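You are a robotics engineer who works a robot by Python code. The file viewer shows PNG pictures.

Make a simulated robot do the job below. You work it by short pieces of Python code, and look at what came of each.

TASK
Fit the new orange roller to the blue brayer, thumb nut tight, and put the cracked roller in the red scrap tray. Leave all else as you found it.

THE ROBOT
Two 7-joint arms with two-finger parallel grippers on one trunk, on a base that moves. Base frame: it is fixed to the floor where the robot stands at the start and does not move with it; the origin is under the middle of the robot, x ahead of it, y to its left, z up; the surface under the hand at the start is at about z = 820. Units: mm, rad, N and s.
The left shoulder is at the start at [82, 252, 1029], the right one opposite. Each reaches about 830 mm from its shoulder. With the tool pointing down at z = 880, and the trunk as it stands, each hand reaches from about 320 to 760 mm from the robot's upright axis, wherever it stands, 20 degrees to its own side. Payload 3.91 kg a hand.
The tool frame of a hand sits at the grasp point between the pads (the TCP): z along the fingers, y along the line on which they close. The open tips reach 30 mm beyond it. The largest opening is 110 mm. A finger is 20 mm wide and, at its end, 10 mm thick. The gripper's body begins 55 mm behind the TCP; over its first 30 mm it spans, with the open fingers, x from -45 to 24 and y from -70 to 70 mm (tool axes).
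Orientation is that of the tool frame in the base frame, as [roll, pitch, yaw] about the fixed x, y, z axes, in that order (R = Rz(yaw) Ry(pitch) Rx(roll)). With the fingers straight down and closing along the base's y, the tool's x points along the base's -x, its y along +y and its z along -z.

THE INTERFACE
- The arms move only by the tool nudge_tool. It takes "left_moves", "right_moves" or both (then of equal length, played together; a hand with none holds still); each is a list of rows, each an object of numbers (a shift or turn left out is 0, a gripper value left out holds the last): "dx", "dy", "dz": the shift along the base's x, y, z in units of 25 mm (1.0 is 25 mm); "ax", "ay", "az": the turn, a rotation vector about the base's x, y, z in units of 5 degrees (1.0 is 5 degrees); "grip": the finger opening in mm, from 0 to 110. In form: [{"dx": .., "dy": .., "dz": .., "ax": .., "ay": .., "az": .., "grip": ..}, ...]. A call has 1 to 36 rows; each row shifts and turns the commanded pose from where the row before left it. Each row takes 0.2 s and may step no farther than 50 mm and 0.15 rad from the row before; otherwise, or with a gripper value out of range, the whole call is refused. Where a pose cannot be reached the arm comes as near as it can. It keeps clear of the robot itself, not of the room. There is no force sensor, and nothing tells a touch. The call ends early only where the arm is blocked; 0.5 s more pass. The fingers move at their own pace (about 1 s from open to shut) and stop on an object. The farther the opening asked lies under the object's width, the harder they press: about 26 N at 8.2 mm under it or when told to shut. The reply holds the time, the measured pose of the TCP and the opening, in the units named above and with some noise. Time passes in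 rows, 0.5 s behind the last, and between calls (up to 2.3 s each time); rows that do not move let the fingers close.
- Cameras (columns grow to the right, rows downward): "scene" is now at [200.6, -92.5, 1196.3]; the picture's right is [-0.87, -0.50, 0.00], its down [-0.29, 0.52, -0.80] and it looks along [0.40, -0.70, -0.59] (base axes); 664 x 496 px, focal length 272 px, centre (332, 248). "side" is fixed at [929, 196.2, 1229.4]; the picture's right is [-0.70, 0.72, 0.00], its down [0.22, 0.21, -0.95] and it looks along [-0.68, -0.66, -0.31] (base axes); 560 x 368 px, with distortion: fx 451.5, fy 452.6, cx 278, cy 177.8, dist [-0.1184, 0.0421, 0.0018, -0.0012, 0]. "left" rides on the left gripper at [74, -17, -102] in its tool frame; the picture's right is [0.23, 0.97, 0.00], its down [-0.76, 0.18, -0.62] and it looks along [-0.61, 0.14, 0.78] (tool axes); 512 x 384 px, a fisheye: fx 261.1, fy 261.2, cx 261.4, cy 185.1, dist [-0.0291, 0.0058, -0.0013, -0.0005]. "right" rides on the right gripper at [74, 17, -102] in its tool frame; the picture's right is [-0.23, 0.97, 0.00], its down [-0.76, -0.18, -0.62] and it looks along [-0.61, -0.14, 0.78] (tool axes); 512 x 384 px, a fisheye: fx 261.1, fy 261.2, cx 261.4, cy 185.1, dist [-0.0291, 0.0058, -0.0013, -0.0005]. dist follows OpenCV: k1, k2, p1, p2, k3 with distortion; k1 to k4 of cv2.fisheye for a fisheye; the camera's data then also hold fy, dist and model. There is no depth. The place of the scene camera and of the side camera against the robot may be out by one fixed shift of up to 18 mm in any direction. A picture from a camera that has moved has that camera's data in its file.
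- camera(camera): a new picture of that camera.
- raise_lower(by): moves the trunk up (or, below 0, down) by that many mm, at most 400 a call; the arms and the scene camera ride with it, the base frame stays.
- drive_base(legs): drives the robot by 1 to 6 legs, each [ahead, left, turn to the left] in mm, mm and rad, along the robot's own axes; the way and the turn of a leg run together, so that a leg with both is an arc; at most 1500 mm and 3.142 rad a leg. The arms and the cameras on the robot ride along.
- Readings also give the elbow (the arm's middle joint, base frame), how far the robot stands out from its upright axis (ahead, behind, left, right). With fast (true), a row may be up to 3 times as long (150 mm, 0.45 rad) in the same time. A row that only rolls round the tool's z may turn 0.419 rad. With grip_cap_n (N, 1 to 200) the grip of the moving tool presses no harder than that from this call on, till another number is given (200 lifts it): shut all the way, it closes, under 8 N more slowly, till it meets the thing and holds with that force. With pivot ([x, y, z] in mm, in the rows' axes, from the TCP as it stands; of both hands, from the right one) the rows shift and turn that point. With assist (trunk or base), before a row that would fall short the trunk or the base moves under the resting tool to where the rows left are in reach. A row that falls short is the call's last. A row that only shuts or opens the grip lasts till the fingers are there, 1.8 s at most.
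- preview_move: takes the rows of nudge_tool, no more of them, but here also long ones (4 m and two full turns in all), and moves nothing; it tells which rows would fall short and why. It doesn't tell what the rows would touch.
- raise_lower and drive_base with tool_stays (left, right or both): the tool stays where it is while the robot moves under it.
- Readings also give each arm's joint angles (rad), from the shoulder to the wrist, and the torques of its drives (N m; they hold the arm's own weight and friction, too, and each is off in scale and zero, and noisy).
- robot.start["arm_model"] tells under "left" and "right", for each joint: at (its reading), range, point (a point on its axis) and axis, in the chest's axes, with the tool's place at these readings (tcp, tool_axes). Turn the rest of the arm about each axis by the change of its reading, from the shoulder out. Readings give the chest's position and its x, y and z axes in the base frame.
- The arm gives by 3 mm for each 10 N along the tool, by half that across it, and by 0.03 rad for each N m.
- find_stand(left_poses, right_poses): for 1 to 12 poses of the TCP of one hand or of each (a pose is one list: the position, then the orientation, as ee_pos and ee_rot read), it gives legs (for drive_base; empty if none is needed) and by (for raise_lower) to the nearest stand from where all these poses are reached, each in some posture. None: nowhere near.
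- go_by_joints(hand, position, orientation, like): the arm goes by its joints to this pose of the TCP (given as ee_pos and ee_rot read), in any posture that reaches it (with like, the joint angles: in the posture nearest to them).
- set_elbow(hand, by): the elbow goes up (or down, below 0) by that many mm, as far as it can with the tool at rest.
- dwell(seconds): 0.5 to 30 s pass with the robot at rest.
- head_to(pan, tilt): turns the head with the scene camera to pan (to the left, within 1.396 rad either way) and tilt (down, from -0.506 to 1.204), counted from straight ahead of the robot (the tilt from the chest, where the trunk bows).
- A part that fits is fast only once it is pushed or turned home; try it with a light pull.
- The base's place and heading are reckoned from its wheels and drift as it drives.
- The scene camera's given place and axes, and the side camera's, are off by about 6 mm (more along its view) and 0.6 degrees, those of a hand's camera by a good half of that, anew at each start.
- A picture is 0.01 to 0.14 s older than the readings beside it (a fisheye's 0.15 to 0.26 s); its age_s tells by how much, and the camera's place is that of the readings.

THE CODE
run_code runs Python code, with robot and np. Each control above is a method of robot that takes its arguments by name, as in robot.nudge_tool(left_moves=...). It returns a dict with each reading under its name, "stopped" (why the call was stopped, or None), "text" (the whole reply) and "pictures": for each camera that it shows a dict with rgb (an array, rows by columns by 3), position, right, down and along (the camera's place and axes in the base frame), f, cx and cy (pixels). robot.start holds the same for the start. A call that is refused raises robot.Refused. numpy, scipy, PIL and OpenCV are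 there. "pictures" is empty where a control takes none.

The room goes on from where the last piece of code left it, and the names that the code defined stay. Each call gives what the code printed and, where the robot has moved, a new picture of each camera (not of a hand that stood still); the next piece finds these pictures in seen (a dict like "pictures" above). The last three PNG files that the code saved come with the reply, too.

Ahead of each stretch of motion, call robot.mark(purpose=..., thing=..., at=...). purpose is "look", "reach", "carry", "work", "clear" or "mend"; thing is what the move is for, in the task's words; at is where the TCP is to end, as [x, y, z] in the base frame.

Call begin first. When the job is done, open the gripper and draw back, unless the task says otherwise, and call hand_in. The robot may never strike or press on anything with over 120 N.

Request:
begin()

```text
The code runs in /workdir/runs/start0.
time_s: 0.0
left_ee_pos: [430.6, -25.5, 1039.2]
left_ee_rot: [3.141, -0.001, -3.138]
left_grip_width: 109.7
left_joint angles: [2.323, 0.075, -1.133, 1.6, 1.758, -2.011, 1.602]
left_joint torques: [15.9, 0.57, 6.7, 0.03, 0.25, -0.09, 0.07]
left_elbow: [406.6, 248.8, 1093.2]
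right_ee_pos: [359.9, -472.7, 982.4]
right_ee_rot: [-3.141, 0.0, -3.139]
right_grip_width: 109.9
right_joint angles: [0.316, 1.546, 0.77, 2.059, 1.794, -2.011, 0.525]
right_joint torques: [7.08, 15.14, 6.26, -0.07, -0.05, -0.01, 0.04]
right_elbow: [107.4, -585.6, 1035.9]
trunk travel left (down, up): [-290.0, 224.0]
robot x, y, heading: [1.1, -1.6, 0.001]
stands out: [492.0, 317.0, 321.0, 651.0]
chest position: [65.1, 0.1, 1040.0]
chest axes: [[0.8277, 0.0, -0.5612], [0.0, 1.0, 0.0], [0.5612, 0.0, 0.8277]]
head pan, tilt: [-1.052, 0.637]
at 0 s; pictures: scene, right, left, side
```

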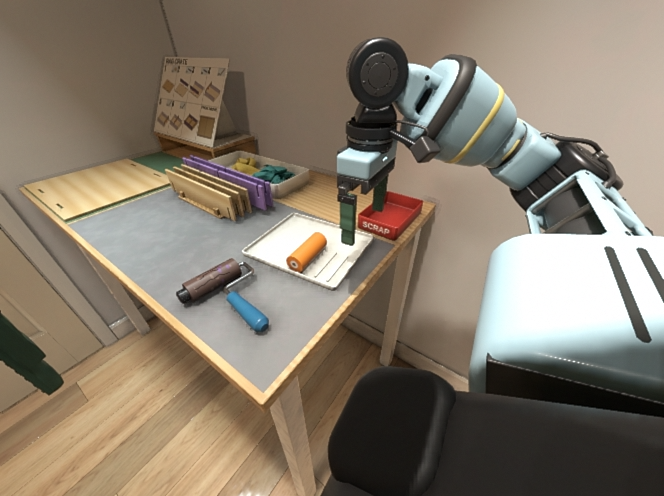

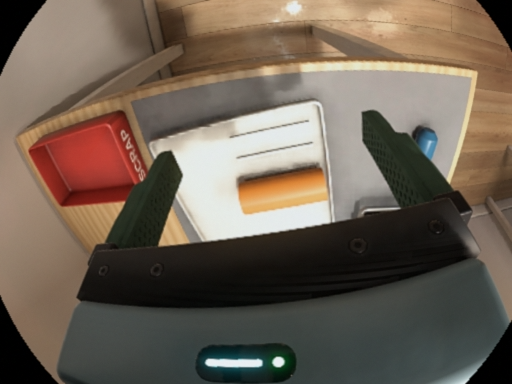

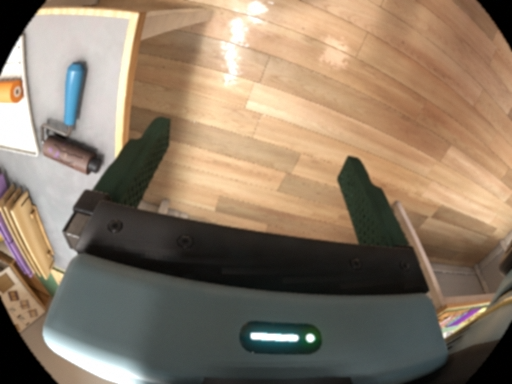

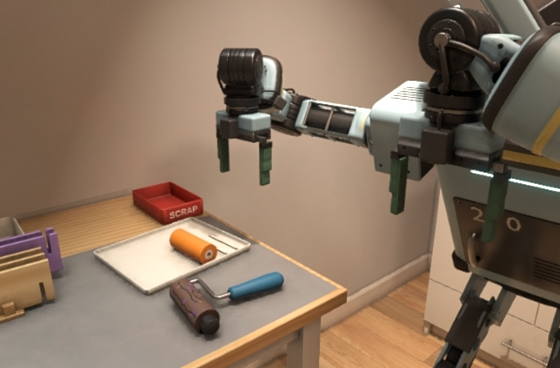

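```python
import cv2, json
from PIL import Image
S=robot.start
print(S.keys())
for k,v in S['pictures'].items():
    print(k,{a:(b if a!='rgb' else b.shape) for a,b in v.items()})
print(S['arm_model'])
def crop(p,box,sc,name):
    im=Image.fromarray(p['rgb']).crop(box)
    im=im.resize((im.width*sc,im.height*sc),Image.BICUBIC); im.save(name)
P=S['pictures']
crop(P['scene'],(160,200,400,360),5,'a.png')
crop(P['side'],(120,170,360,350),5,'b.png')
crop(P['left'],(0,30,160,210),6,'c.png')
```

```text
dict_keys(['stopped', 'text', 'time_s', 'left_ee_pos', 'left_ee_rot', 'left_grip_width', 'left_joint angles', 'left_joint torques', 'left_elbow', 'right_ee_pos', 'right_ee_rot', 'right_grip_width', 'right_joint angles', 'right_joint torques', 'right_elbow', 'trunk travel left (down, up)', 'robot x, y, heading', 'stands out', 'chest position', 'chest axes', 'head pan, tilt', 'pictures', 'arm_model'])
scene {'position': array([ 200.6,  -92.5, 1196.3]), 'right': array([-0.8689, -0.4951,  0.    ]), 'down': array([-0.2943,  0.5164, -0.8042]), 'along': array([ 0.3981, -0.6987, -0.5944]), 'f': 272.3, 'cx': 332.0, 'cy': 248.0, 'age_s': 0.034, 'rgb': (496, 664, 3)}
right {'position': array([ 284.6, -454.9, 1084.9]), 'right': array([0.2269, 0.9739, 0.001 ]), 'down': array([ 0.762 , -0.1782,  0.6226]), 'along': array([ 0.6066, -0.1405, -0.7825]), 'f': 261.1, 'cx': 261.4, 'cy': 185.1, 'fy': 261.2, 'dist': array([-0.0291,  0.0058, -0.0013, -0.0005]), 'model': 'fisheye', 'age_s': 0.161, 'rgb': (384, 512, 3)}
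left {'position': array([ 356.8,  -43.9, 1141. ]), 'right': array([-2.299e-01,  9.733e-01, -9.000e-04]), 'down': array([0.7615, 0.1805, 0.6225]), 'along': array([ 0.6059,  0.1424, -0.7827]), 'f': 261.1, 'cx': 261.4, 'cy': 185.1, 'fy': 261.2, 'dist': array([-0.0291,  0.0058, -0.0013, -0.0005]), 'model': 'fisheye', 'age_s': 0.172, 'rgb': (384, 512, 3)}
side {'position': array([ 929. ,  196.2, 1229.4]), 'right': array([-0.6951,  0.7189,  0.    ]), 'down': array([ 0.2224,  0.215 , -0.9509]), 'along': array([-0.6836, -0.661 , -0.3094]), 'f': 451.5, 'cx': 278.0, 'cy': 177.8, 'fy': 452.6, 'dist': array([-0.1184,  0.0421,  0.0018, -0.0012,  0.    ]), 'model': 'radial', 'age_s': 0.095, 'rgb': (368, 560, 3)}
{'left': {'at': [2.32286, 0.07575, -1.13254, 1.59959, 1.75685, -2.0101, 1.60151], 'range': [[-1.15192, 2.96706], [-0.40143, 2.56563], [-2.56563, 2.56563], [0.03491, 2.51327], [-2.86234, 2.86234], [-2.00713, 2.00713], [-3.00197, 3.00197]], 'point': [[20.0, 182.0, 0.0], [20.0, 252.0, 0.0], [92.7, 259.6, 68.0], [255.1, 250.1, 237.4], [251.1, 162.7, 291.3], [196.7, -26.3, 361.7], [227.6, -26.3, 316.1]], 'axis': [[0.0, -1.0, 0.0], [-0.6831, 0.0, 0.7303], [-0.7282, -0.0757, -0.6812], [0.6421, -0.4231, -0.6393], [0.2607, 0.9047, -0.337], [-0.8273, 0.0294, -0.561], [-0.5612, 0.0, 0.8277]], 'slides': [False, False, False, False, False, False, False], 'tcp': [303.3, -26.3, 204.4], 'tool_axes': [[-0.8277, -0.0012, -0.5612], [-0.001, 1.0, -0.0006], [0.5612, 0.0, -0.8277]]}, 'right': {'at': [0.31521, 1.54723, 0.76986, 2.05949, 1.79333, -2.0101, 0.52587], 'range': [[-1.15192, 2.96706], [-0.40143, 2.56563], [-2.56563, 2.56563], [0.03491, 2.51327], [-2.86234, 2.86234], [-2.00713, 2.00713], [-3.00197, 3.00197]], 'point': [[20.0, -182.0, 0.0], [20.0, -252.0, 0.0], [20.7, -351.8, -2.2], [36.4, -585.2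, 19.1], [83.4, -567.2, 108.7], [168.8, -472.2, 274.0], [199.7, -472.2, 228.5]], 'axis': [[0.0, -1.0, 0.0], [-0.9507, 0.0, -0.31], [0.0073, -0.9997, -0.0224], [-0.8843, -0.0169, 0.4667], [0.4088, 0.4549, 0.7912], [0.4153, -0.8647, 0.2825], [0.5617, -0.0006, -0.8274]], 'slides': [False, False, False, False, False, False, False], 'tcp': [275.5, -472.3, 116.8], 'tool_axes': [[-0.8274, -0.0003, -0.5617], [0.0001, 1.0, -0.0007], [0.5617, -0.0006, -0.8274]]}}
at 0 s; pictures: a.png, b.png, c.png
```

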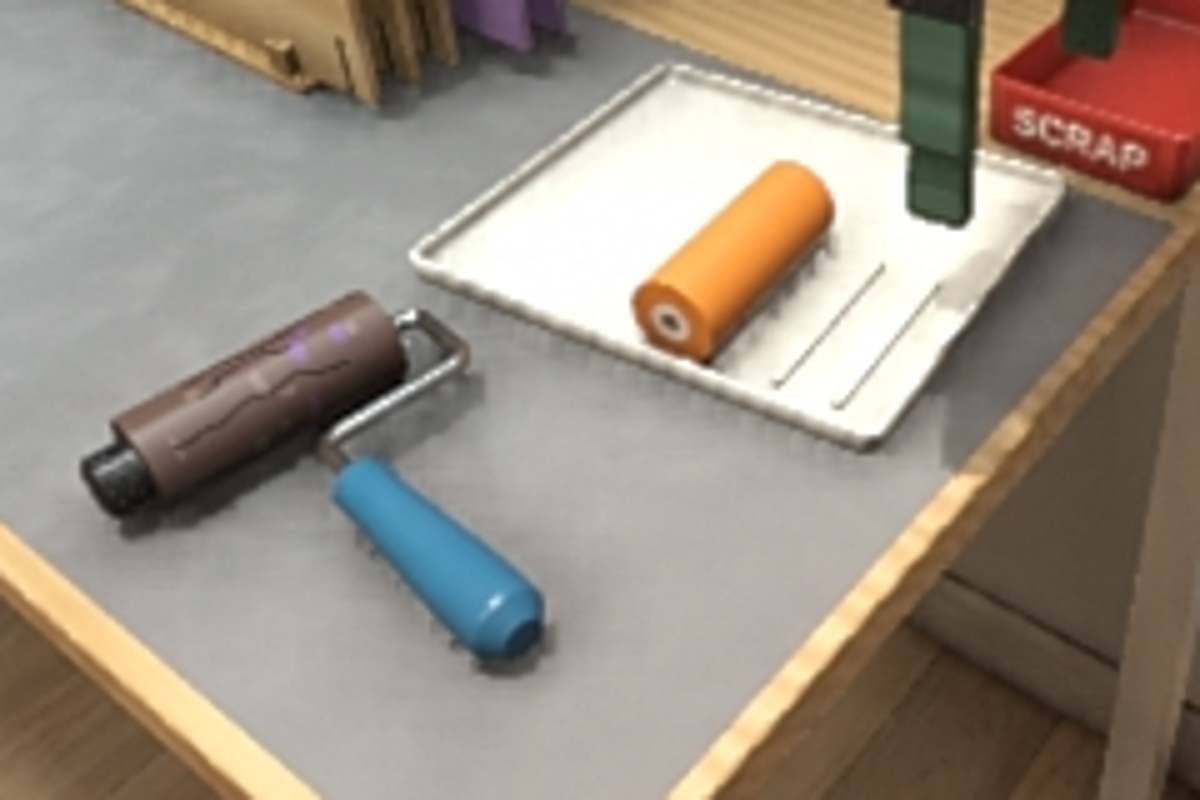

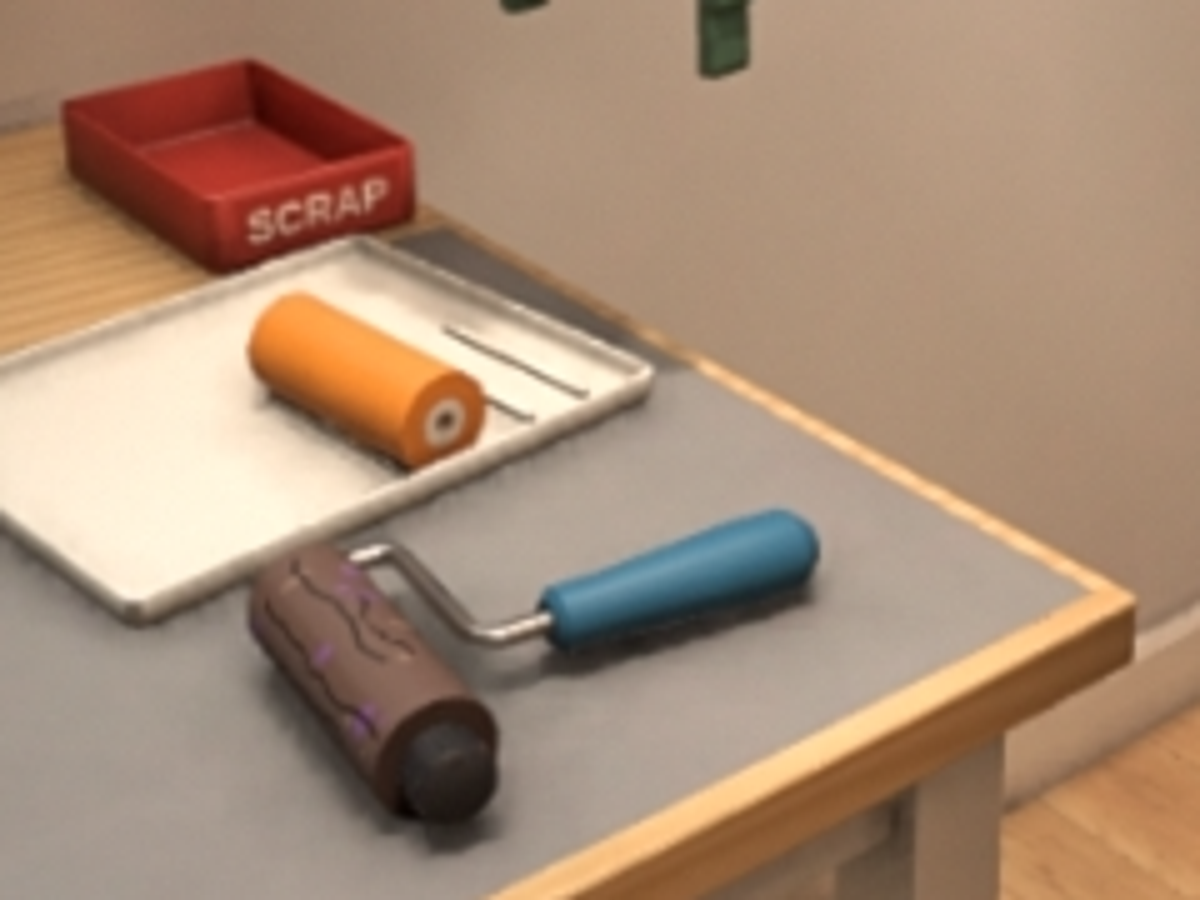

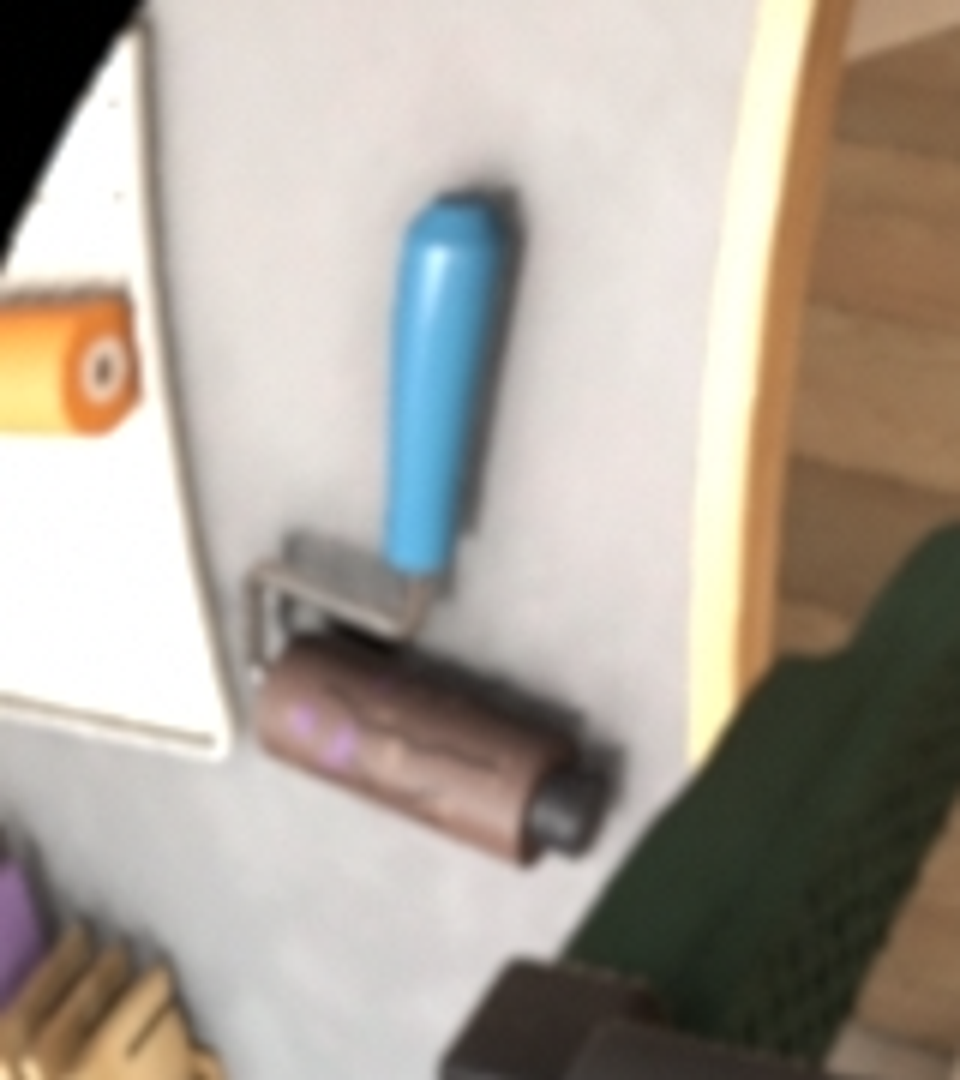

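```python
from scipy.spatial.transform import Rotation as Rot
from scipy.optimize import least_squares
np.set_printoptions(precision=3,suppress=True,linewidth=160)
def camR(p): 
    M=np.array([p['right'],p['down'],p['along']],float)
    u,s,vt=np.linalg.svd(M); return u@vt
def Kof(p): return np.array([[p['f'],0,p['cx']],[0,p.get('fy',p['f']),p['cy']],[0,0,1.]])
def ray(p,uv):
    uv=np.array(uv,float).reshape(1,1,2); m=p.get('model')
    if m=='fisheye':
        x=(uv[0,0,0]-p['cx'])/p['f']; y=(uv[0,0,1]-p['cy'])/p['fy']; td=np.hypot(x,y); t=td; k=p['dist']
        for _ in range(20): t=td/(1+k[0]*t**2+k[1]*t**4+k[2]*t**6+k[3]*t**8)
        d=np.array([np.sin(t)*x/max(td,1e-9),np.sin(t)*y/max(td,1e-9),np.cos(t)])
    elif m=='radial':
        n=cv2.undistortPoints(uv,Kof(p),np.array(p['dist'],float))[0,0]; d=np.array([n[0],n[1],1])
    else: d=np.array([(uv[0,0,0]-p['cx'])/p['f'],(uv[0,0,1]-p['cy'])/p['f'],1])
    d=camR(p).T@d; return np.array(p['position'],float),d/np.linalg.norm(d)
def proj(p,X):
    X=np.atleast_2d(np.array(X,float)); c=(X-p['position'])@camR(p).T; m=p.get('model')
    if m=='fisheye':
        r=np.hypot(c[:,0],c[:,1]); t=np.arctan2(r,c[:,2]); k=p['dist']; td=t*(1+k[0]*t**2+k[1]*t**4+k[2]*t**6+k[3]*t**8)
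        s=td/np.maximum(r,1e-9); return np.c_[p['cx']+p['f']*c[:,0]*s,p['cy']+p['fy']*c[:,1]*s]
    if m=='radial':
        return cv2.projectPoints(c.reshape(-1,1,3),np.zeros(3),np.zeros(3),Kof(p),np.array(p['dist'],float))[0].reshape(-1,2)
    return np.c_[p['cx']+p['f']*c[:,0]/c[:,2],p['cy']+p['f']*c[:,1]/c[:,2]]
def onz(p,uv,z):
    o,d=ray(p,uv); return o+d*(z-o[2])/d[2]
def tri(obs):
    A=np.zeros((3,3));b=np.zeros(3);rs=[]
    for p,uv in obs:
        o,d=ray(p,uv);M=np.eye(3)-np.outer(d,d);A+=M;b+=M@o;rs.append((o,M))
    X=np.linalg.solve(A,b); return X,[round(float(np.linalg.norm(M@(X-o))),1) for o,M in rs]
def cu(box,sc,u,v): return (box[0]+u/sc-0.5,box[1]+v/sc-0.5)
A=lambda u,v:(P['scene'],cu((160,200),5,u,v))
B=lambda u,v:(P['side'],cu((120,170),5,u,v))
C=lambda u,v:(P['left'],cu((0,30),6,u,v))
print('orange hole',tri([A(668,321),B(445,422),C(103,370)]))
print('nut end',tri([A(103,484),B(452,780),C(590,820)]))
print('handle end',tri([A(522,637),B(815,545),C(462,205)]))
print('handle front',tri([A(352,478),B(552,620),C(420,570)]))
print('bend1',tri([A(328,445),B(490,637),C(405,632)]))
print('bend2',tri([A(462,355),B(392,550),C(258,572)]))
print('tray corner',tri([A(413,258),B(135,610),C(225,752)]))
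print('tray corner2',tri([A(872,440),B(652,372)]))
print('tray corner3',tri([A(1062,180),B(355,240)]))
print('table corner',tri([(P['scene'],(264,405)),B(1135,597),(P['left'],(142,14))]))
print('scrap',tri([A(995,72),B(212,200)]),tri([A(1180,137),B(412,145)]))
crop(P['right'],(0,70,256,270),5,'a.png')
crop(P['right'],(220,70,480,270),5,'b.png')
crop(P['scene'],(330,170,450,260),8,'c.png')
```

```text
orange hole (array([ 482.285, -420.681,  842.306]), [3.4, 6.2, 6.4])
nut end (array([ 609.649, -253.445,  835.727]), [2.3, 5.6, 6.0])
handle end (array([ 438.199, -277.611,  831.721]), [4.5, 8.9, 9.5])
handle front (array([ 535.423, -298.952,  836.22 ]), [4.2, 7.3, 8.5])
bend1 (array([ 554.936, -306.599,  836.509]), [3.6, 8.2, 8.9])
bend2 (array([ 545.483, -368.358,  836.392]), [3.0, 5.9, 5.8])
tray corner (array([ 618.957, -413.744,  827.143]), [2.9, 7.5, 6.7])
tray corner2 (array([ 380.672, -415.006,  826.325]), [3.0, 3.0])
tray corner3 (array([ 385.847, -610.144,  828.479]), [4.0, 4.0])
table corner (array([ 368.794, -190.82 ,  811.664]), [6.5, 6.4, 9.6])
scrap (array([ 438.794, -643.318,  855.263]), [5.2, 5.2]) (array([ 337.579, -628.785,  857.226]), [4.3, 4.3])
at 0 s; pictures: a.png, b.png, c.png
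```

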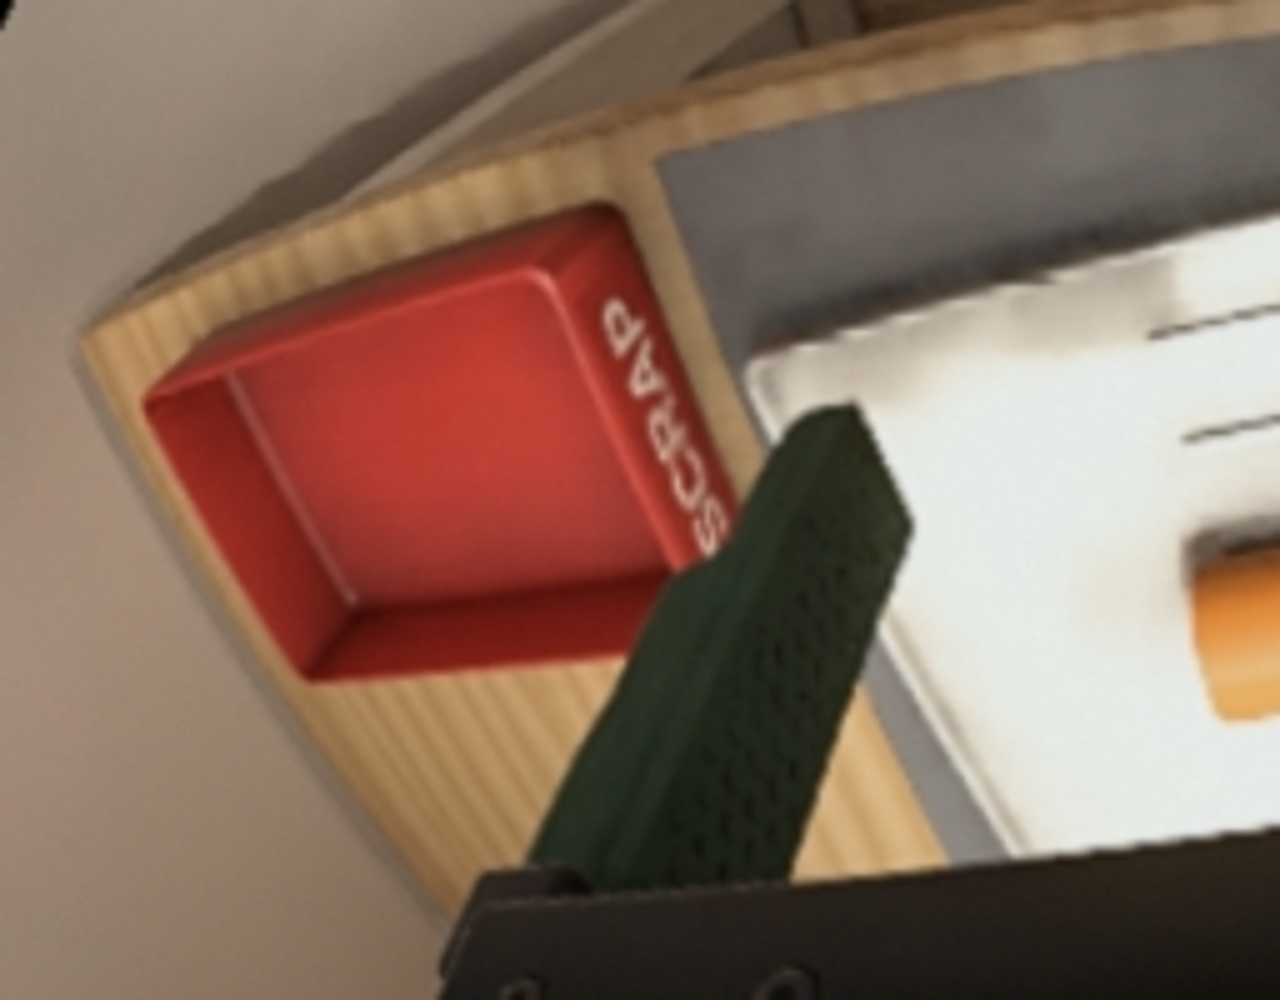

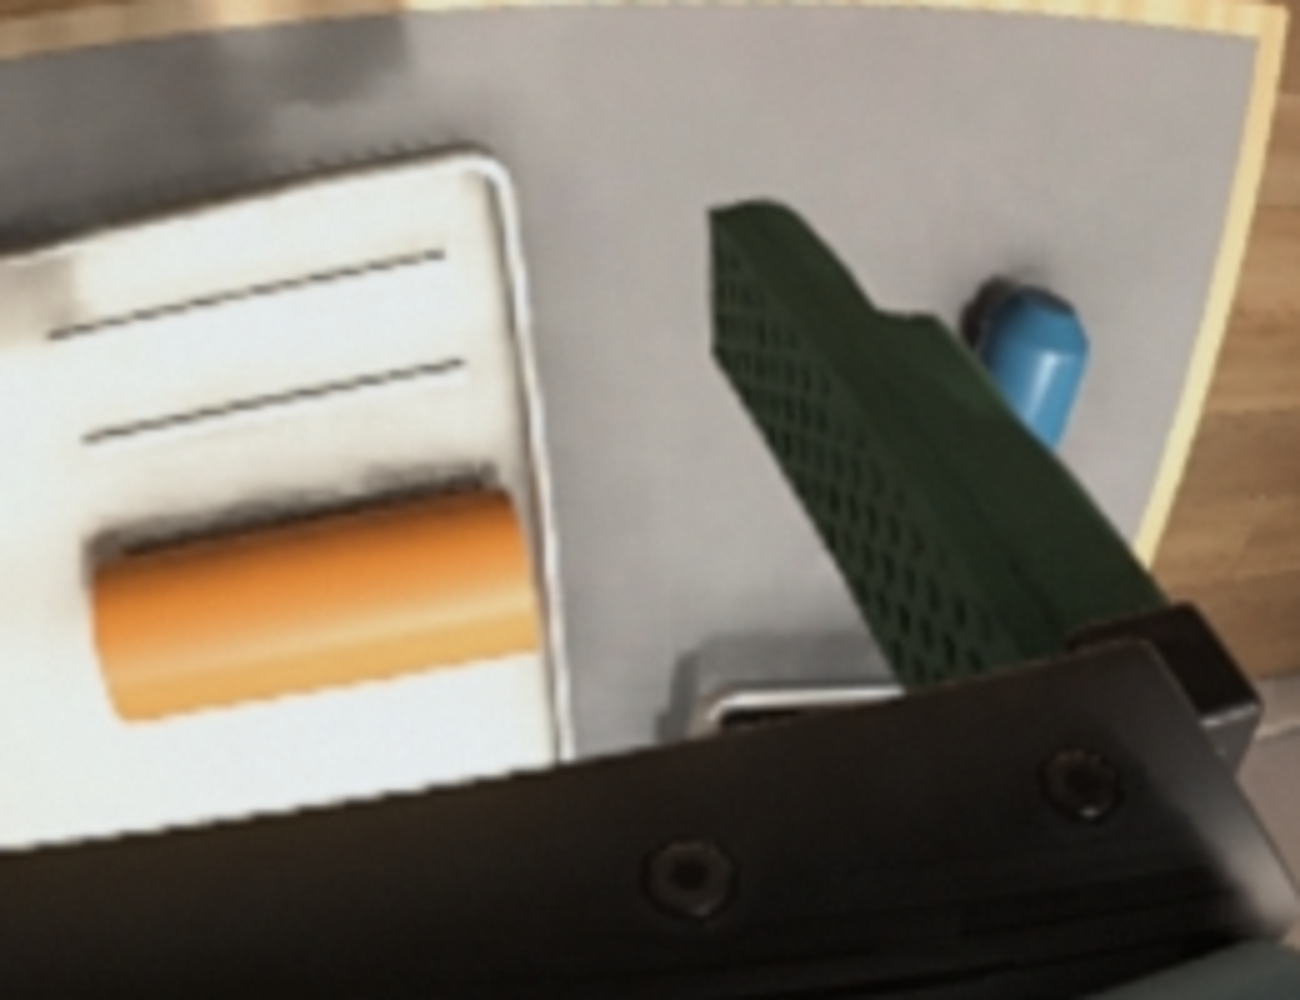

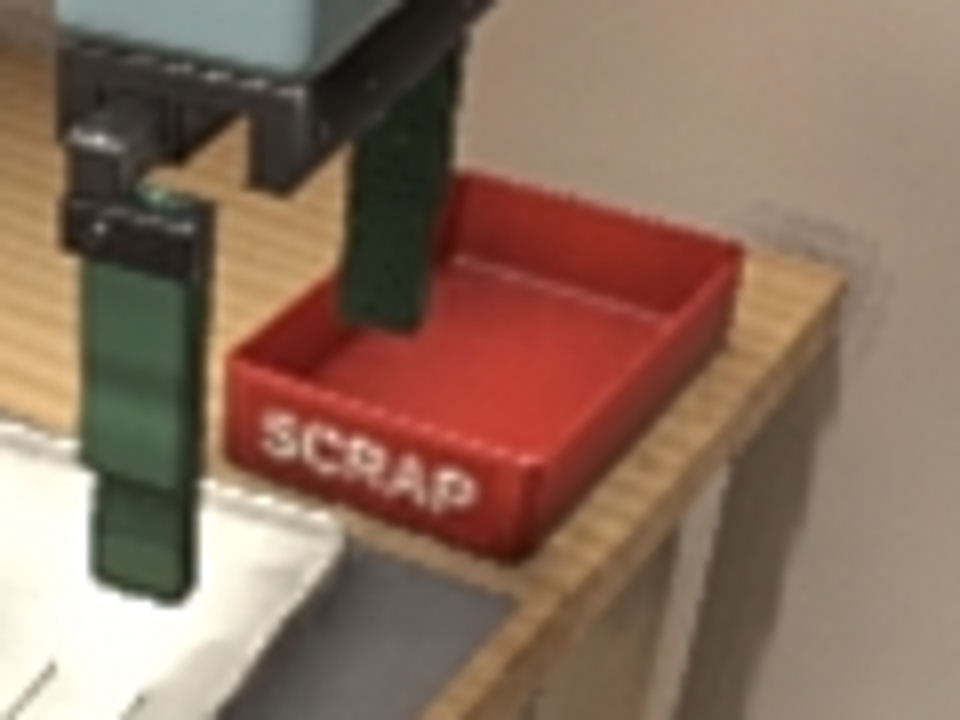

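```python
def snap(cam,n=4):
    ps=[robot.camera(camera=cam) for _ in range(n)]
    global last; last=ps[-1]
    ps=[r['pictures'][cam] for r in ps]
    p=dict(ps[-1]); p['rgb']=np.clip(np.mean([q['rgb'].astype(float) for q in ps],0)+.5,0,255).astype(np.uint8)
    for k in ['position','right','down','along']: p[k]=np.mean([q[k] for q in ps],0)
    p['read']={k:v for k,v in last.items() if k not in('pictures','text')}
    return p
P0={c:snap(c,5) for c in ['scene','side','left','right']}
print(last['text'])
def pose(r,h): return np.array(r[h+'_ee_pos'],float),Rot.from_euler('xyz',r[h+'_ee_rot']).as_matrix()
def view(p,box,sc,name,pts=None,lines=None,gamma=1.0):
    im=np.array(Image.fromarray(p['rgb']).crop(box).resize(((box[2]-box[0])*sc,(box[3]-box[1])*sc),Image.BICUBIC))
    if gamma!=1: im=(255*(im/255.)**gamma).astype(np.uint8)
    im=np.ascontiguousarray(im)
    f=lambda X:((proj(p,X)+.5-np.array(box[:2]))*sc)
    if pts is not None:
        for u,v in f(pts): cv2.circle(im,(int(u),int(v)),3,(255,0,0),-1)
    for L in (lines or []):
        cv2.polylines(im,[np.round(f(L)*16).astype(np.int32)],False,(0,255,0),1,cv2.LINE_AA,4)
    if name: Image.fromarray(im).save(name)
    return im
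def tips(r,h):
    t,R=pose(r,h); w=r[h+'_grip_width']/2
    return [np.array([[-10,s*w,-30],[-10,s*w,30],[10,s*w,30],[10,s*w,-30],[10,s*w,30],[10,s*(w+10),30],[-10,s*(w+10),30],[-10,s*w,30]])@R.T+t for s in(1,-1)]
T=tips(last,'left')+tips(last,'right')
view(P0['side'],(200,100,520,260),4,'a.png',lines=T)
view(P0['scene'],(310,160,420,260),8,'b.png',lines=T[2:])
view(P0['right'],(80,80,460,260),3,'c.png',lines=T[2:],gamma=.7)
```

```text
taken
Traceback (most recent call last):
  File "code3", line 27, in <module>
    T=tips(last,'left')+tips(last,'right')
      ~~~~^^^^^^^^^^^^^
  File "code3", line 25, in tips
    t,R=pose(r,h); w=r[h+'_grip_width']/2
        ~~~~^^^^^
  File "code3", line 12, in pose
    def pose(r,h): return np.array(r[h+'_ee_pos'],float),Rot.from_euler('xyz',r[h+'_ee_rot']).as_matrix()
                                   ~^^^^^^^^^^^^^
KeyError: 'left_ee_pos'
at 0 s; pictures: none, as the robot has not moved
```

```python
print(last.keys())
cur=S
T=tips(S,'left')+tips(S,'right')
view(P0['side'],(200,100,520,260),4,'a.png',lines=T)
view(P0['scene'],(310,160,420,260),8,'b.png',lines=T[2:])
view(P0['right'],(80,80,460,260),3,'c.png',lines=T[2:],gamma=.7);
```

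```text
dict_keys(['stopped', 'text', 'taken', 'pictures'])
at 0 s; pictures: a.png, b.png, c.png
```

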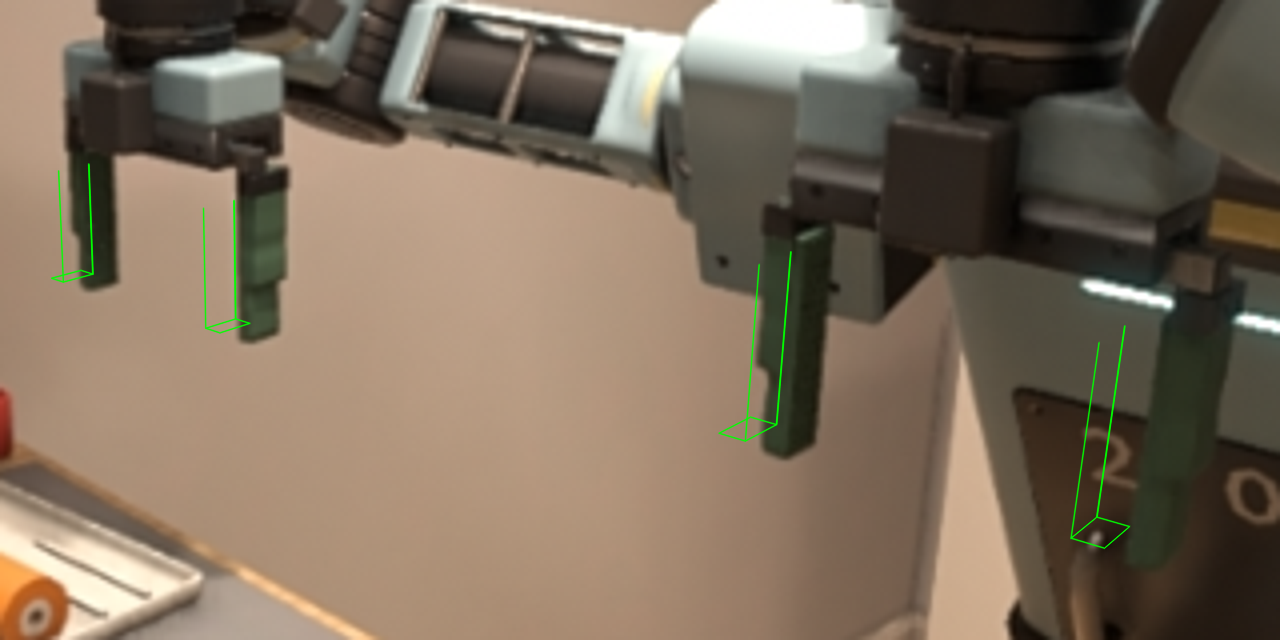

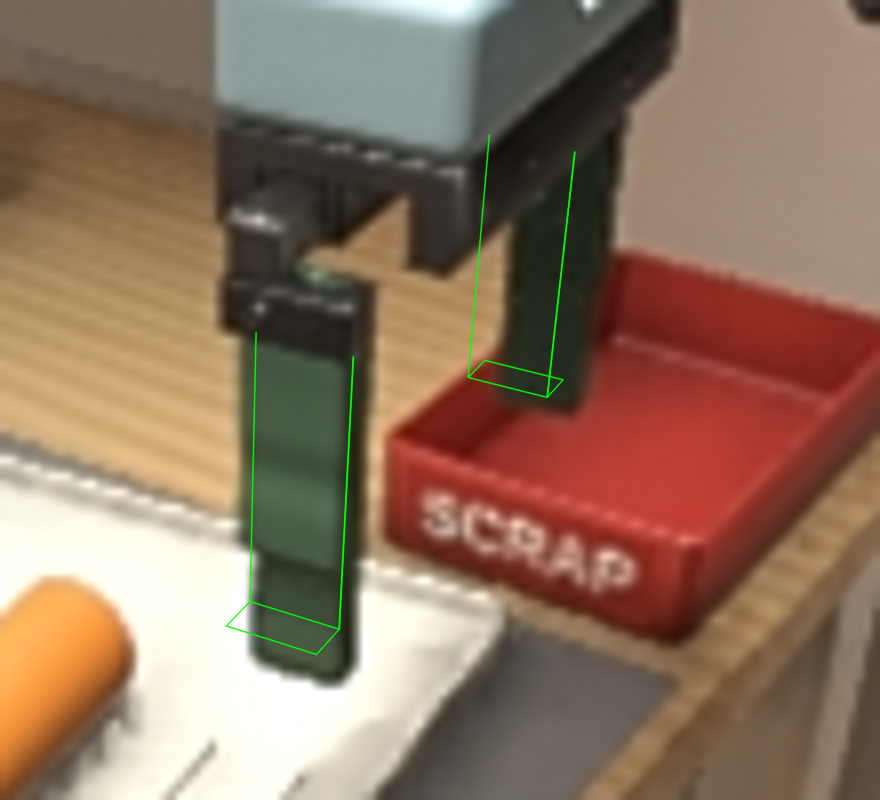

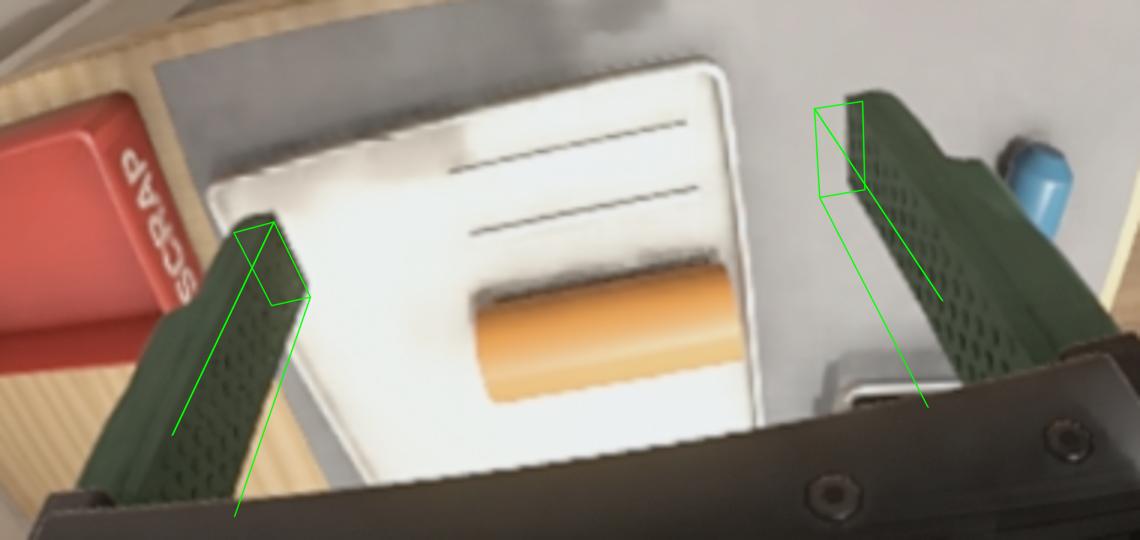

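```python
view(P0['left'],(70,100,200,220),8,'a.png',gamma=.6,lines=T[:2])
view(P0['left'],(310,140,440,260),8,'b.png',gamma=.6,lines=T[:2])
a=view(P0['right'],(100,130,200,260),6,None,gamma=.6);b=view(P0['right'],(345,90,465,220),6,None,gamma=.6)
Image.fromarray(np.hstack([a,b])).save('c.png')
```

```text
at 0 s; pictures: a.png, b.png, c.png
```

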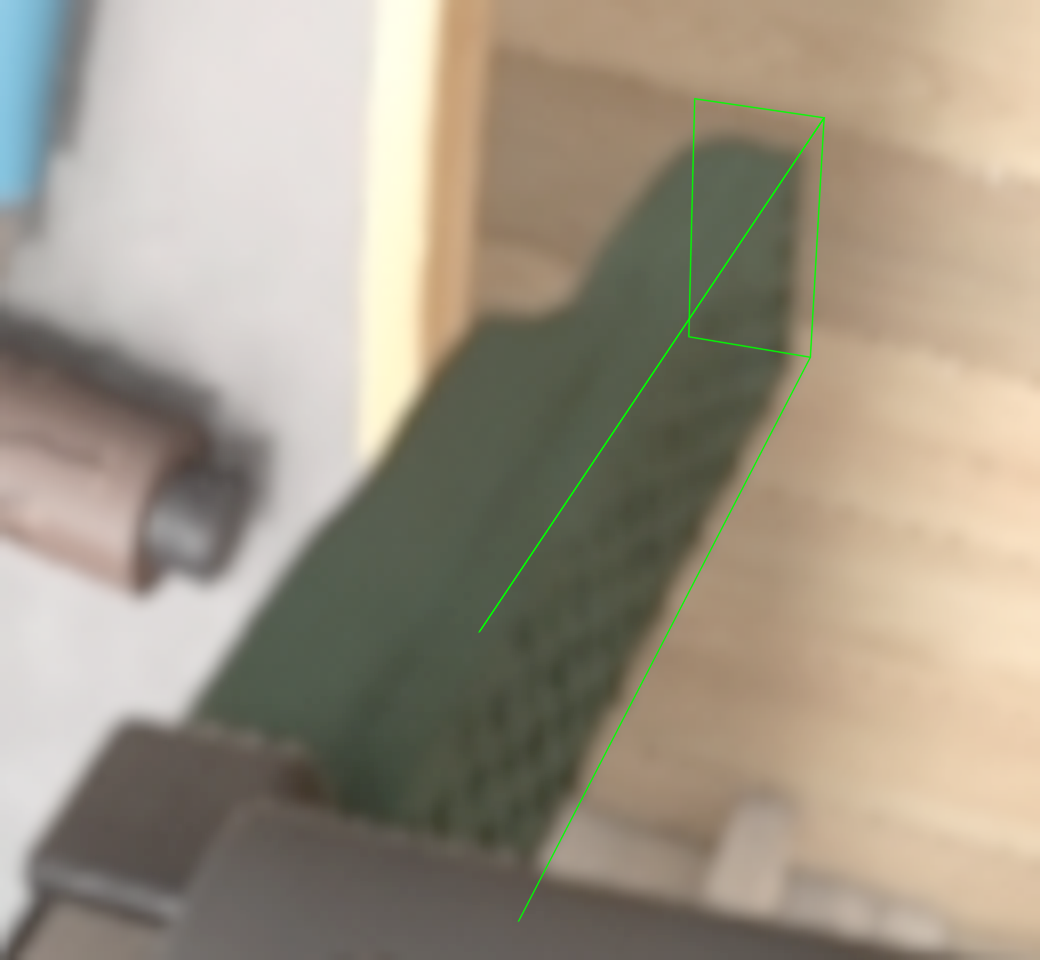

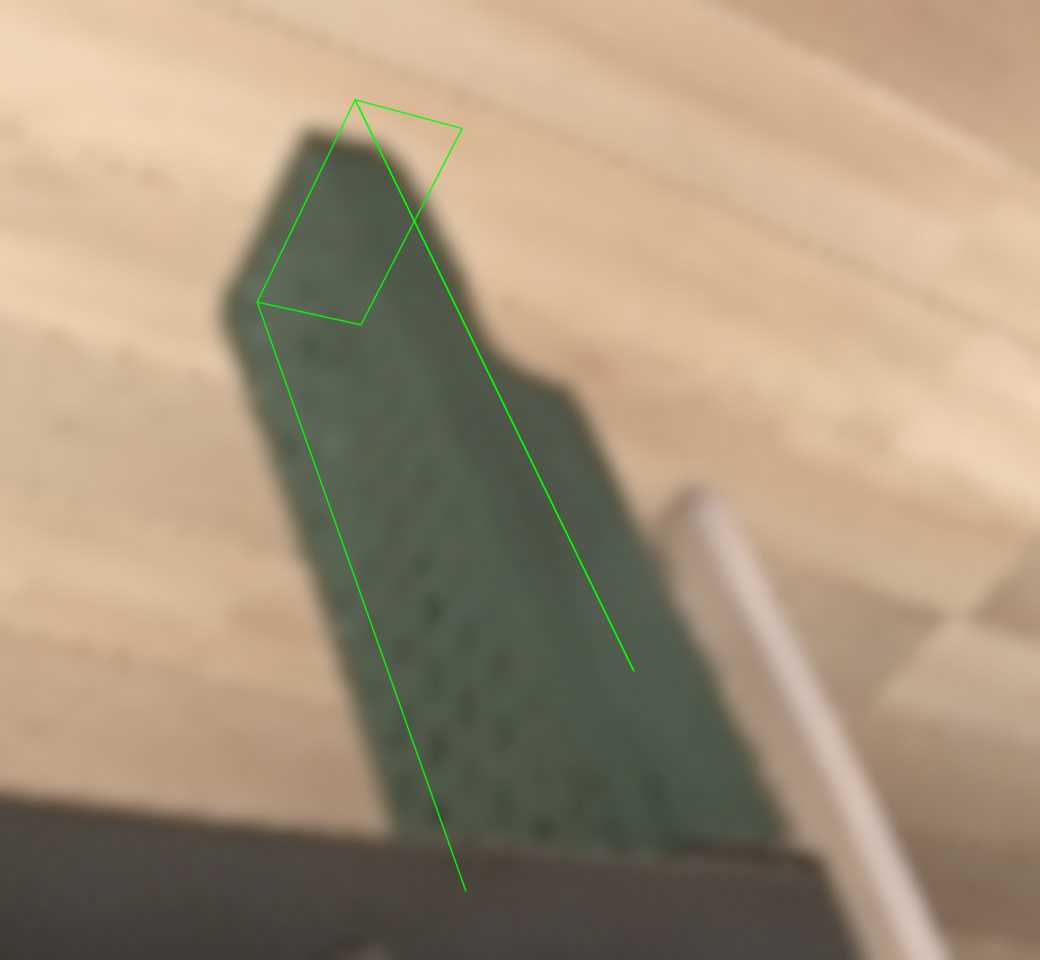

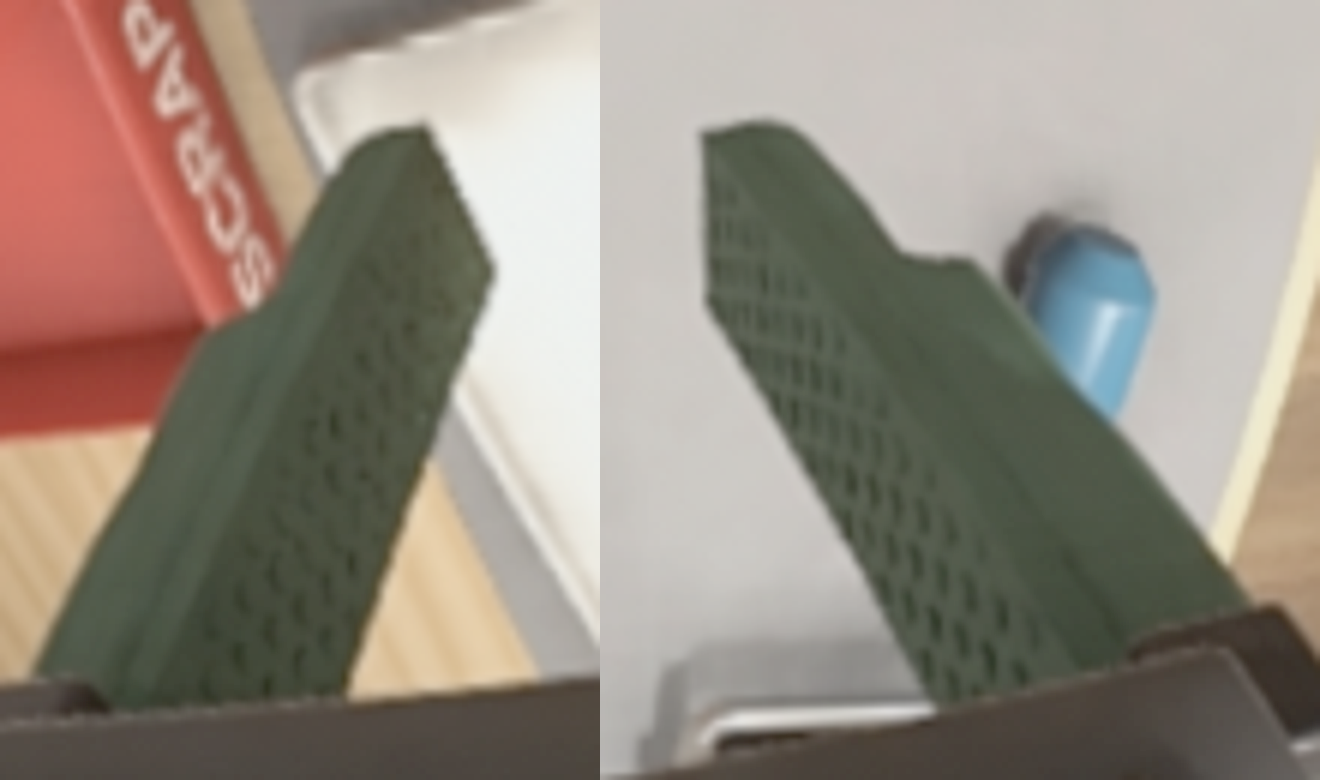

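```python
CAL={c:np.zeros(6) for c in ['scene','side','left','right']}
for c in P0: P0[c]['cam']=c; P0[c]['read']={k:v for k,v in S.items() if k not in('pictures','text','arm_model')}
def cal(p,x=None):
    x=CAL[p['cam']] if x is None else x
    R=camR(p); q=dict(p); q['position']=p['position']+R.T@x[:3]
    R2=Rot.from_rotvec(x[3:]).as_matrix()@R
    q['right'],q['down'],q['along']=R2; return q
def tp(r,h,v): t,R=pose(r,h); return t+R@np.array(v,float)
# finger observations: (pic,hand,func(params)->tool point, uv, sigma)
FO=[]
def addtips(p,h,s,box,sc,plus,minus):
    w=p['read'][h+'_grip_width']/2
    if plus: FO.append((p,h,lambda g,s=s,w=w:[g[0],s*w,g[1]],cu(box,sc,*plus),.5))
    if minus: FO.append((p,h,lambda g,s=s,w=w:[-g[0],s*w,g[1]],cu(box,sc,*minus),.5))
addtips(P0['left'],'left',-1,(70,100),8,(801,152),(786,358))
addtips(P0['left'],'left',1,(310,140),8,(307,125),(219,312))
addtips(P0['right'],'right',-1,(100,130),6,(427,122),(497,270))
addtips(P0['right'],'right',1,(345,90),6,(99,130),(106,303))
for h,s,uv in [('right',-1,(98,284)),('right',1,(259,334)),('left',-1,(790,447)),('left',1,(1152,556))]:
    FO.append((P0['side'],h,lambda g,s=s:[0,s*59,g[1]],cu((200,100),4,*uv),1.0))
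FO.append((P0['scene'],'right',lambda g:[0,63,g[1]-1],cu((310,160),8,295,677),.7))
FO.append((P0['scene'],'right',lambda g:[0,-55,g[1]],cu((310,160),8,537,408),.7))
A=lambda u,v:(P0['scene'],cu((160,200),5,u,v))
B=lambda u,v:(P0['side'],cu((120,170),5,u,v))
C=lambda u,v:(P0['left'],cu((0,30),6,u,v))
D1=lambda u,v:(P0['right'],cu((0,70),5,u,v))
D2=lambda u,v:(P0['right'],cu((220,70),5,u,v))
E=lambda u,v:(P0['scene'],cu((330,170),8,u,v))
PT={'ohole':[A(668,321),B(445,422),C(103,370)],
 'hend':[A(522,637),C(462,205),D2(1042,303)],
 'bend1':[A(328,445),B(490,637),C(405,632)],
 'bend2':[A(462,355),B(392,550),C(258,572),D2(722,697)],
 'tray1':[A(413,258),B(135,605),C(225,750)],
 'tray2':[A(872,438),B(650,372),D2(495,162)],
 'tray3':[A(1062,180),B(355,240),D1(752,368)],
 'l1a':[A(838,407),B(588,396),D2(443,254)],'l1b':[A(940,286),B(445,327),D2(48,336)],
 'l2a':[A(776,385),B(535,419),D2(465,362)],'l2b':[A(884,265),D2(82,440)],
 'sc1':[E(228,358),B(212,200)],'sc2':[E(535,465),B(412,145),D1(545,272)],'sc3':[E(742,245),B(250,60),D1(146,403)],'sc4':[E(462,170),B(63,103),D1(308,682)],
 'mat1':[E(517,600),B(447,227),D1(655,160)],
 'mat2':[B(1092,591),D2(1260,40),(P0['scene'],(264.5,394))],
 'tab1':[E(848,277),D1(78,335)]}
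def BA(PT,FO,verbose=True):
    names=list(PT); cams=list(CAL)
    X0=np.array([tri([(cal(p),uv) for p,uv in PT[n]])[0] for n in names])
    sig={'scene':[9,9,10,.008,.008,.008],'side':[9,9,10,.008,.008,.008],'left':[2.5,2.5,4,.005,.005,.005],'right':[2.5,2.5,4,.005,.005,.005]}
    def res(x):
        cs={c:x[6*i:6*i+6] for i,c in enumerate(cams)}; g=x[24:26]; X=x[26:].reshape(-1,3); r=[]; cache={}
        def cc(p):
            if id(p) not in cache: cache[id(p)]=cal(p,cs[p['cam']])
            return cache[id(p)]
        for c in cams: r+=list(cs[c]/sig[c])
        r+=[(g[0]-9.5)/1,(g[1]-30)/.5]
        for p,h,f,uv,s in FO: r+=list((proj(cc(p),tp(p['read'],h,f(g)))[0]-uv)/s)
        for n,Xi in zip(names,X):
            for p,uv in PT[n]: r+=list((proj(cc(p),Xi)[0]-uv)/.7)
        return np.array(r)
    x0=np.r_[np.concatenate([CAL[c] for c in cams]),9.5,30,X0.ravel()]
    o=least_squares(res,x0,loss='soft_l1',x_scale='jac')
    for i,c in enumerate(cams): CAL[c]=o.x[6*i:6*i+6]
    X=dict(zip(names,o.x[26:].reshape(-1,3)))
    if verbose:
        print(CAL,o.x[24:26],o.cost)
        for n in names: print(n,X[n].round(1),[np.round(proj(cal(p),X[n])[0]-uv,1).tolist() for p,uv in PT[n]])
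        for p,h,f,uv,s in FO: print(p['cam'],h,(proj(cal(p),tp(p['read'],h,f(o.x[24:26])))[0]-uv).round(1),end='; ')
    return X
X=BA(PT,FO)
```

```text
{'scene': array([ -3.059, -16.164,   9.37 ,   0.019,   0.004,  -0.001]), 'side': array([-12.126,  -8.07 ,   5.242,   0.004,   0.003,   0.002]), 'left': array([ 2.675, -0.631, -2.486, -0.002, -0.001,  0.004]), 'right': array([-2.285,  0.982,  8.818,  0.003,  0.003,  0.005])} [ 9.171 30.012] 19.793415258471626
ohole [ 488.2 -428.6  842.4] [[0.2, 0.2], [0.0, -0.0], [0.0, 0.3]]
hend [ 445.2 -287.6  830.1] [[0.1, 0.4], [-0.2, 0.2], [0.0, 0.1]]
bend1 [ 560.9 -313.4  837.5] [[-0.4, 0.1], [-0.7, -0.6], [0.4, -0.8]]
bend2 [ 551.3 -375.8  836.4] [[0.4, 0.4], [0.2, 0.4], [-0.5, 0.1], [0.1, 0.5]]
tray1 [ 624.7 -420.3  828.3] [[0.0, -0.1], [0.0, 0.0], [0.1, -0.1]]
tray2 [ 391.1 -423.4  830. ] [[-0.1, -0.1], [-0.1, 0.0], [0.0, -0.1]]
tray3 [ 394.9 -617.3  829.2] [[0.4, 0.2], [0.3, 0.2], [-0.0, 0.4]]
l1a [ 413.3 -436.5  823.2] [[0.2, 0.3], [-0.3, -0.2], [0.1, 0.0]]
l1b [ 414.3 -525.2  822.9] [[-0.1, -0.3], [0.4, 0.3], [-0.1, 0.1]]
l2a [ 441.  -435.2  823.5] [[0.4, 0.2], [-0.1, 0.0], [0.1, 0.2]]
l2b [ 442.4 -525.3  823. ] [[-0.0, -0.0], [-0.0, -0.0]]
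sc1 [ 449.2 -648.3  856.4] [[-0.0, 0.2], [-0.1, -0.1]]
sc2 [ 346.7 -637.2  857.1] [[-0.3, -0.2], [0.0, 0.1], [-0.1, -0.1]]
sc3 [ 330.9 -799.8  856.8] [[-0.4, 0.2], [0.1, 0.1], [-0.3, 0.0]]
sc4 [ 434.3 -810.1  856.7] [[-0.3, -0.2], [0.1, 0.2], [-0.2, -0.0]]
mat1 [ 340.9 -623.8  818.7] [[0.1, 0.0], [-0.7, -0.3], [0.2, -0.2]]
mat2 [ 381.3 -210.1  817.7] [[0.2, 0.0], [-0.1, -1.2], [-1.1, -0.6]]
tab1 [ 304.9 -888.2  810.8] [[0.0, -0.0], [0.0, 0.0]]
left left [-0.2 -0.4]; left left [0.2 0.7]; left left [0.  0.2]; left left [ 0.  -0.3]; right right [0.1 0.1]; right right [ 0.1 -0.2]; right right [-0.1  0.1]; right right [-0.1  0. ]; side right [ 0.6 -0.2]; side right [-0.7  0. ]; side left [1.3 0.3]; side left [-0.4 -0.3]; scene right [ 0.8 -0.8]; scene right [-0.2  0. ];
at 0 s; pictures: none, as the robot has not moved
```

```python
def unit(v): v=np.array(v,float); return v/np.linalg.norm(v)
def circ(c,a,r,n=40):
    a=unit(a); u=unit(np.cross(a,[0.3,0.2,1] if abs(a[2])<.9 else [1,0,0])); v=np.cross(a,u); t=np.linspace(0,2*np.pi,n)
    return c+r*(np.outer(np.cos(t),u)+np.outer(np.sin(t),v))
def sil(p,c0,c1,r0,r1=None,n=12):
    r1=r0 if r1 is None else r1
    a=unit(c1-c0); o=p['position']-c0; o=o-a*(o@a); d=np.linalg.norm(o); e=o/d; f=np.cross(a,e); L=[]
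    for s in(1,-1):
        k=(r0+r1)/2/d; nn=e*k+s*f*np.sqrt(1-k*k); t=np.linspace(0,1,n)[:,None]
        L.append((c0+r0*nn)*(1-t)+(c1+r1*nn)*t)
    return L
def cyl(p,c0,c1,r0,r1=None):
    c0=np.array(c0,float);c1=np.array(c1,float); r1=r0 if r1 is None else r1
    return sil(p,c0,c1,r0,r1)+[circ(c0,c1-c0,r0),circ(c1,c1-c0,r1)]
def seg(a,b,n=8): return np.linspace(np.array(a,float),np.array(b,float),n)
def model0(p):
    a=unit([.225,.974,0]); h=np.array([-a[1],a[0],0]); c=np.array([600,-322,839.])
    L=cyl(p,c-50*a,c+50*a,20)+cyl(p,c+50*a,c+67*a,13)
    L+=cyl(p,c+58*h+[0,0,-2.5],c+148*h+[0,0,-5],11.5,15.5)
    L+=[np.array([c-50*a,c-63*a,X['bend2'],X['bend1'],X['hend']])]
    o=X['ohole']; L+=cyl(p,o,o+[1.2,-100,0],20)
    return L
for n,c,box,sc in [('a.png','scene',(170,220,340,340),7),('b.png','side',(160,220,300,345),8),('c.png','left',(0,50,120,180),8)]:
    p=cal(P0[c]); view(p,box,sc,n,lines=model0(p))
```

```text
at 0 s; pictures: a.png, b.png, c.png
```

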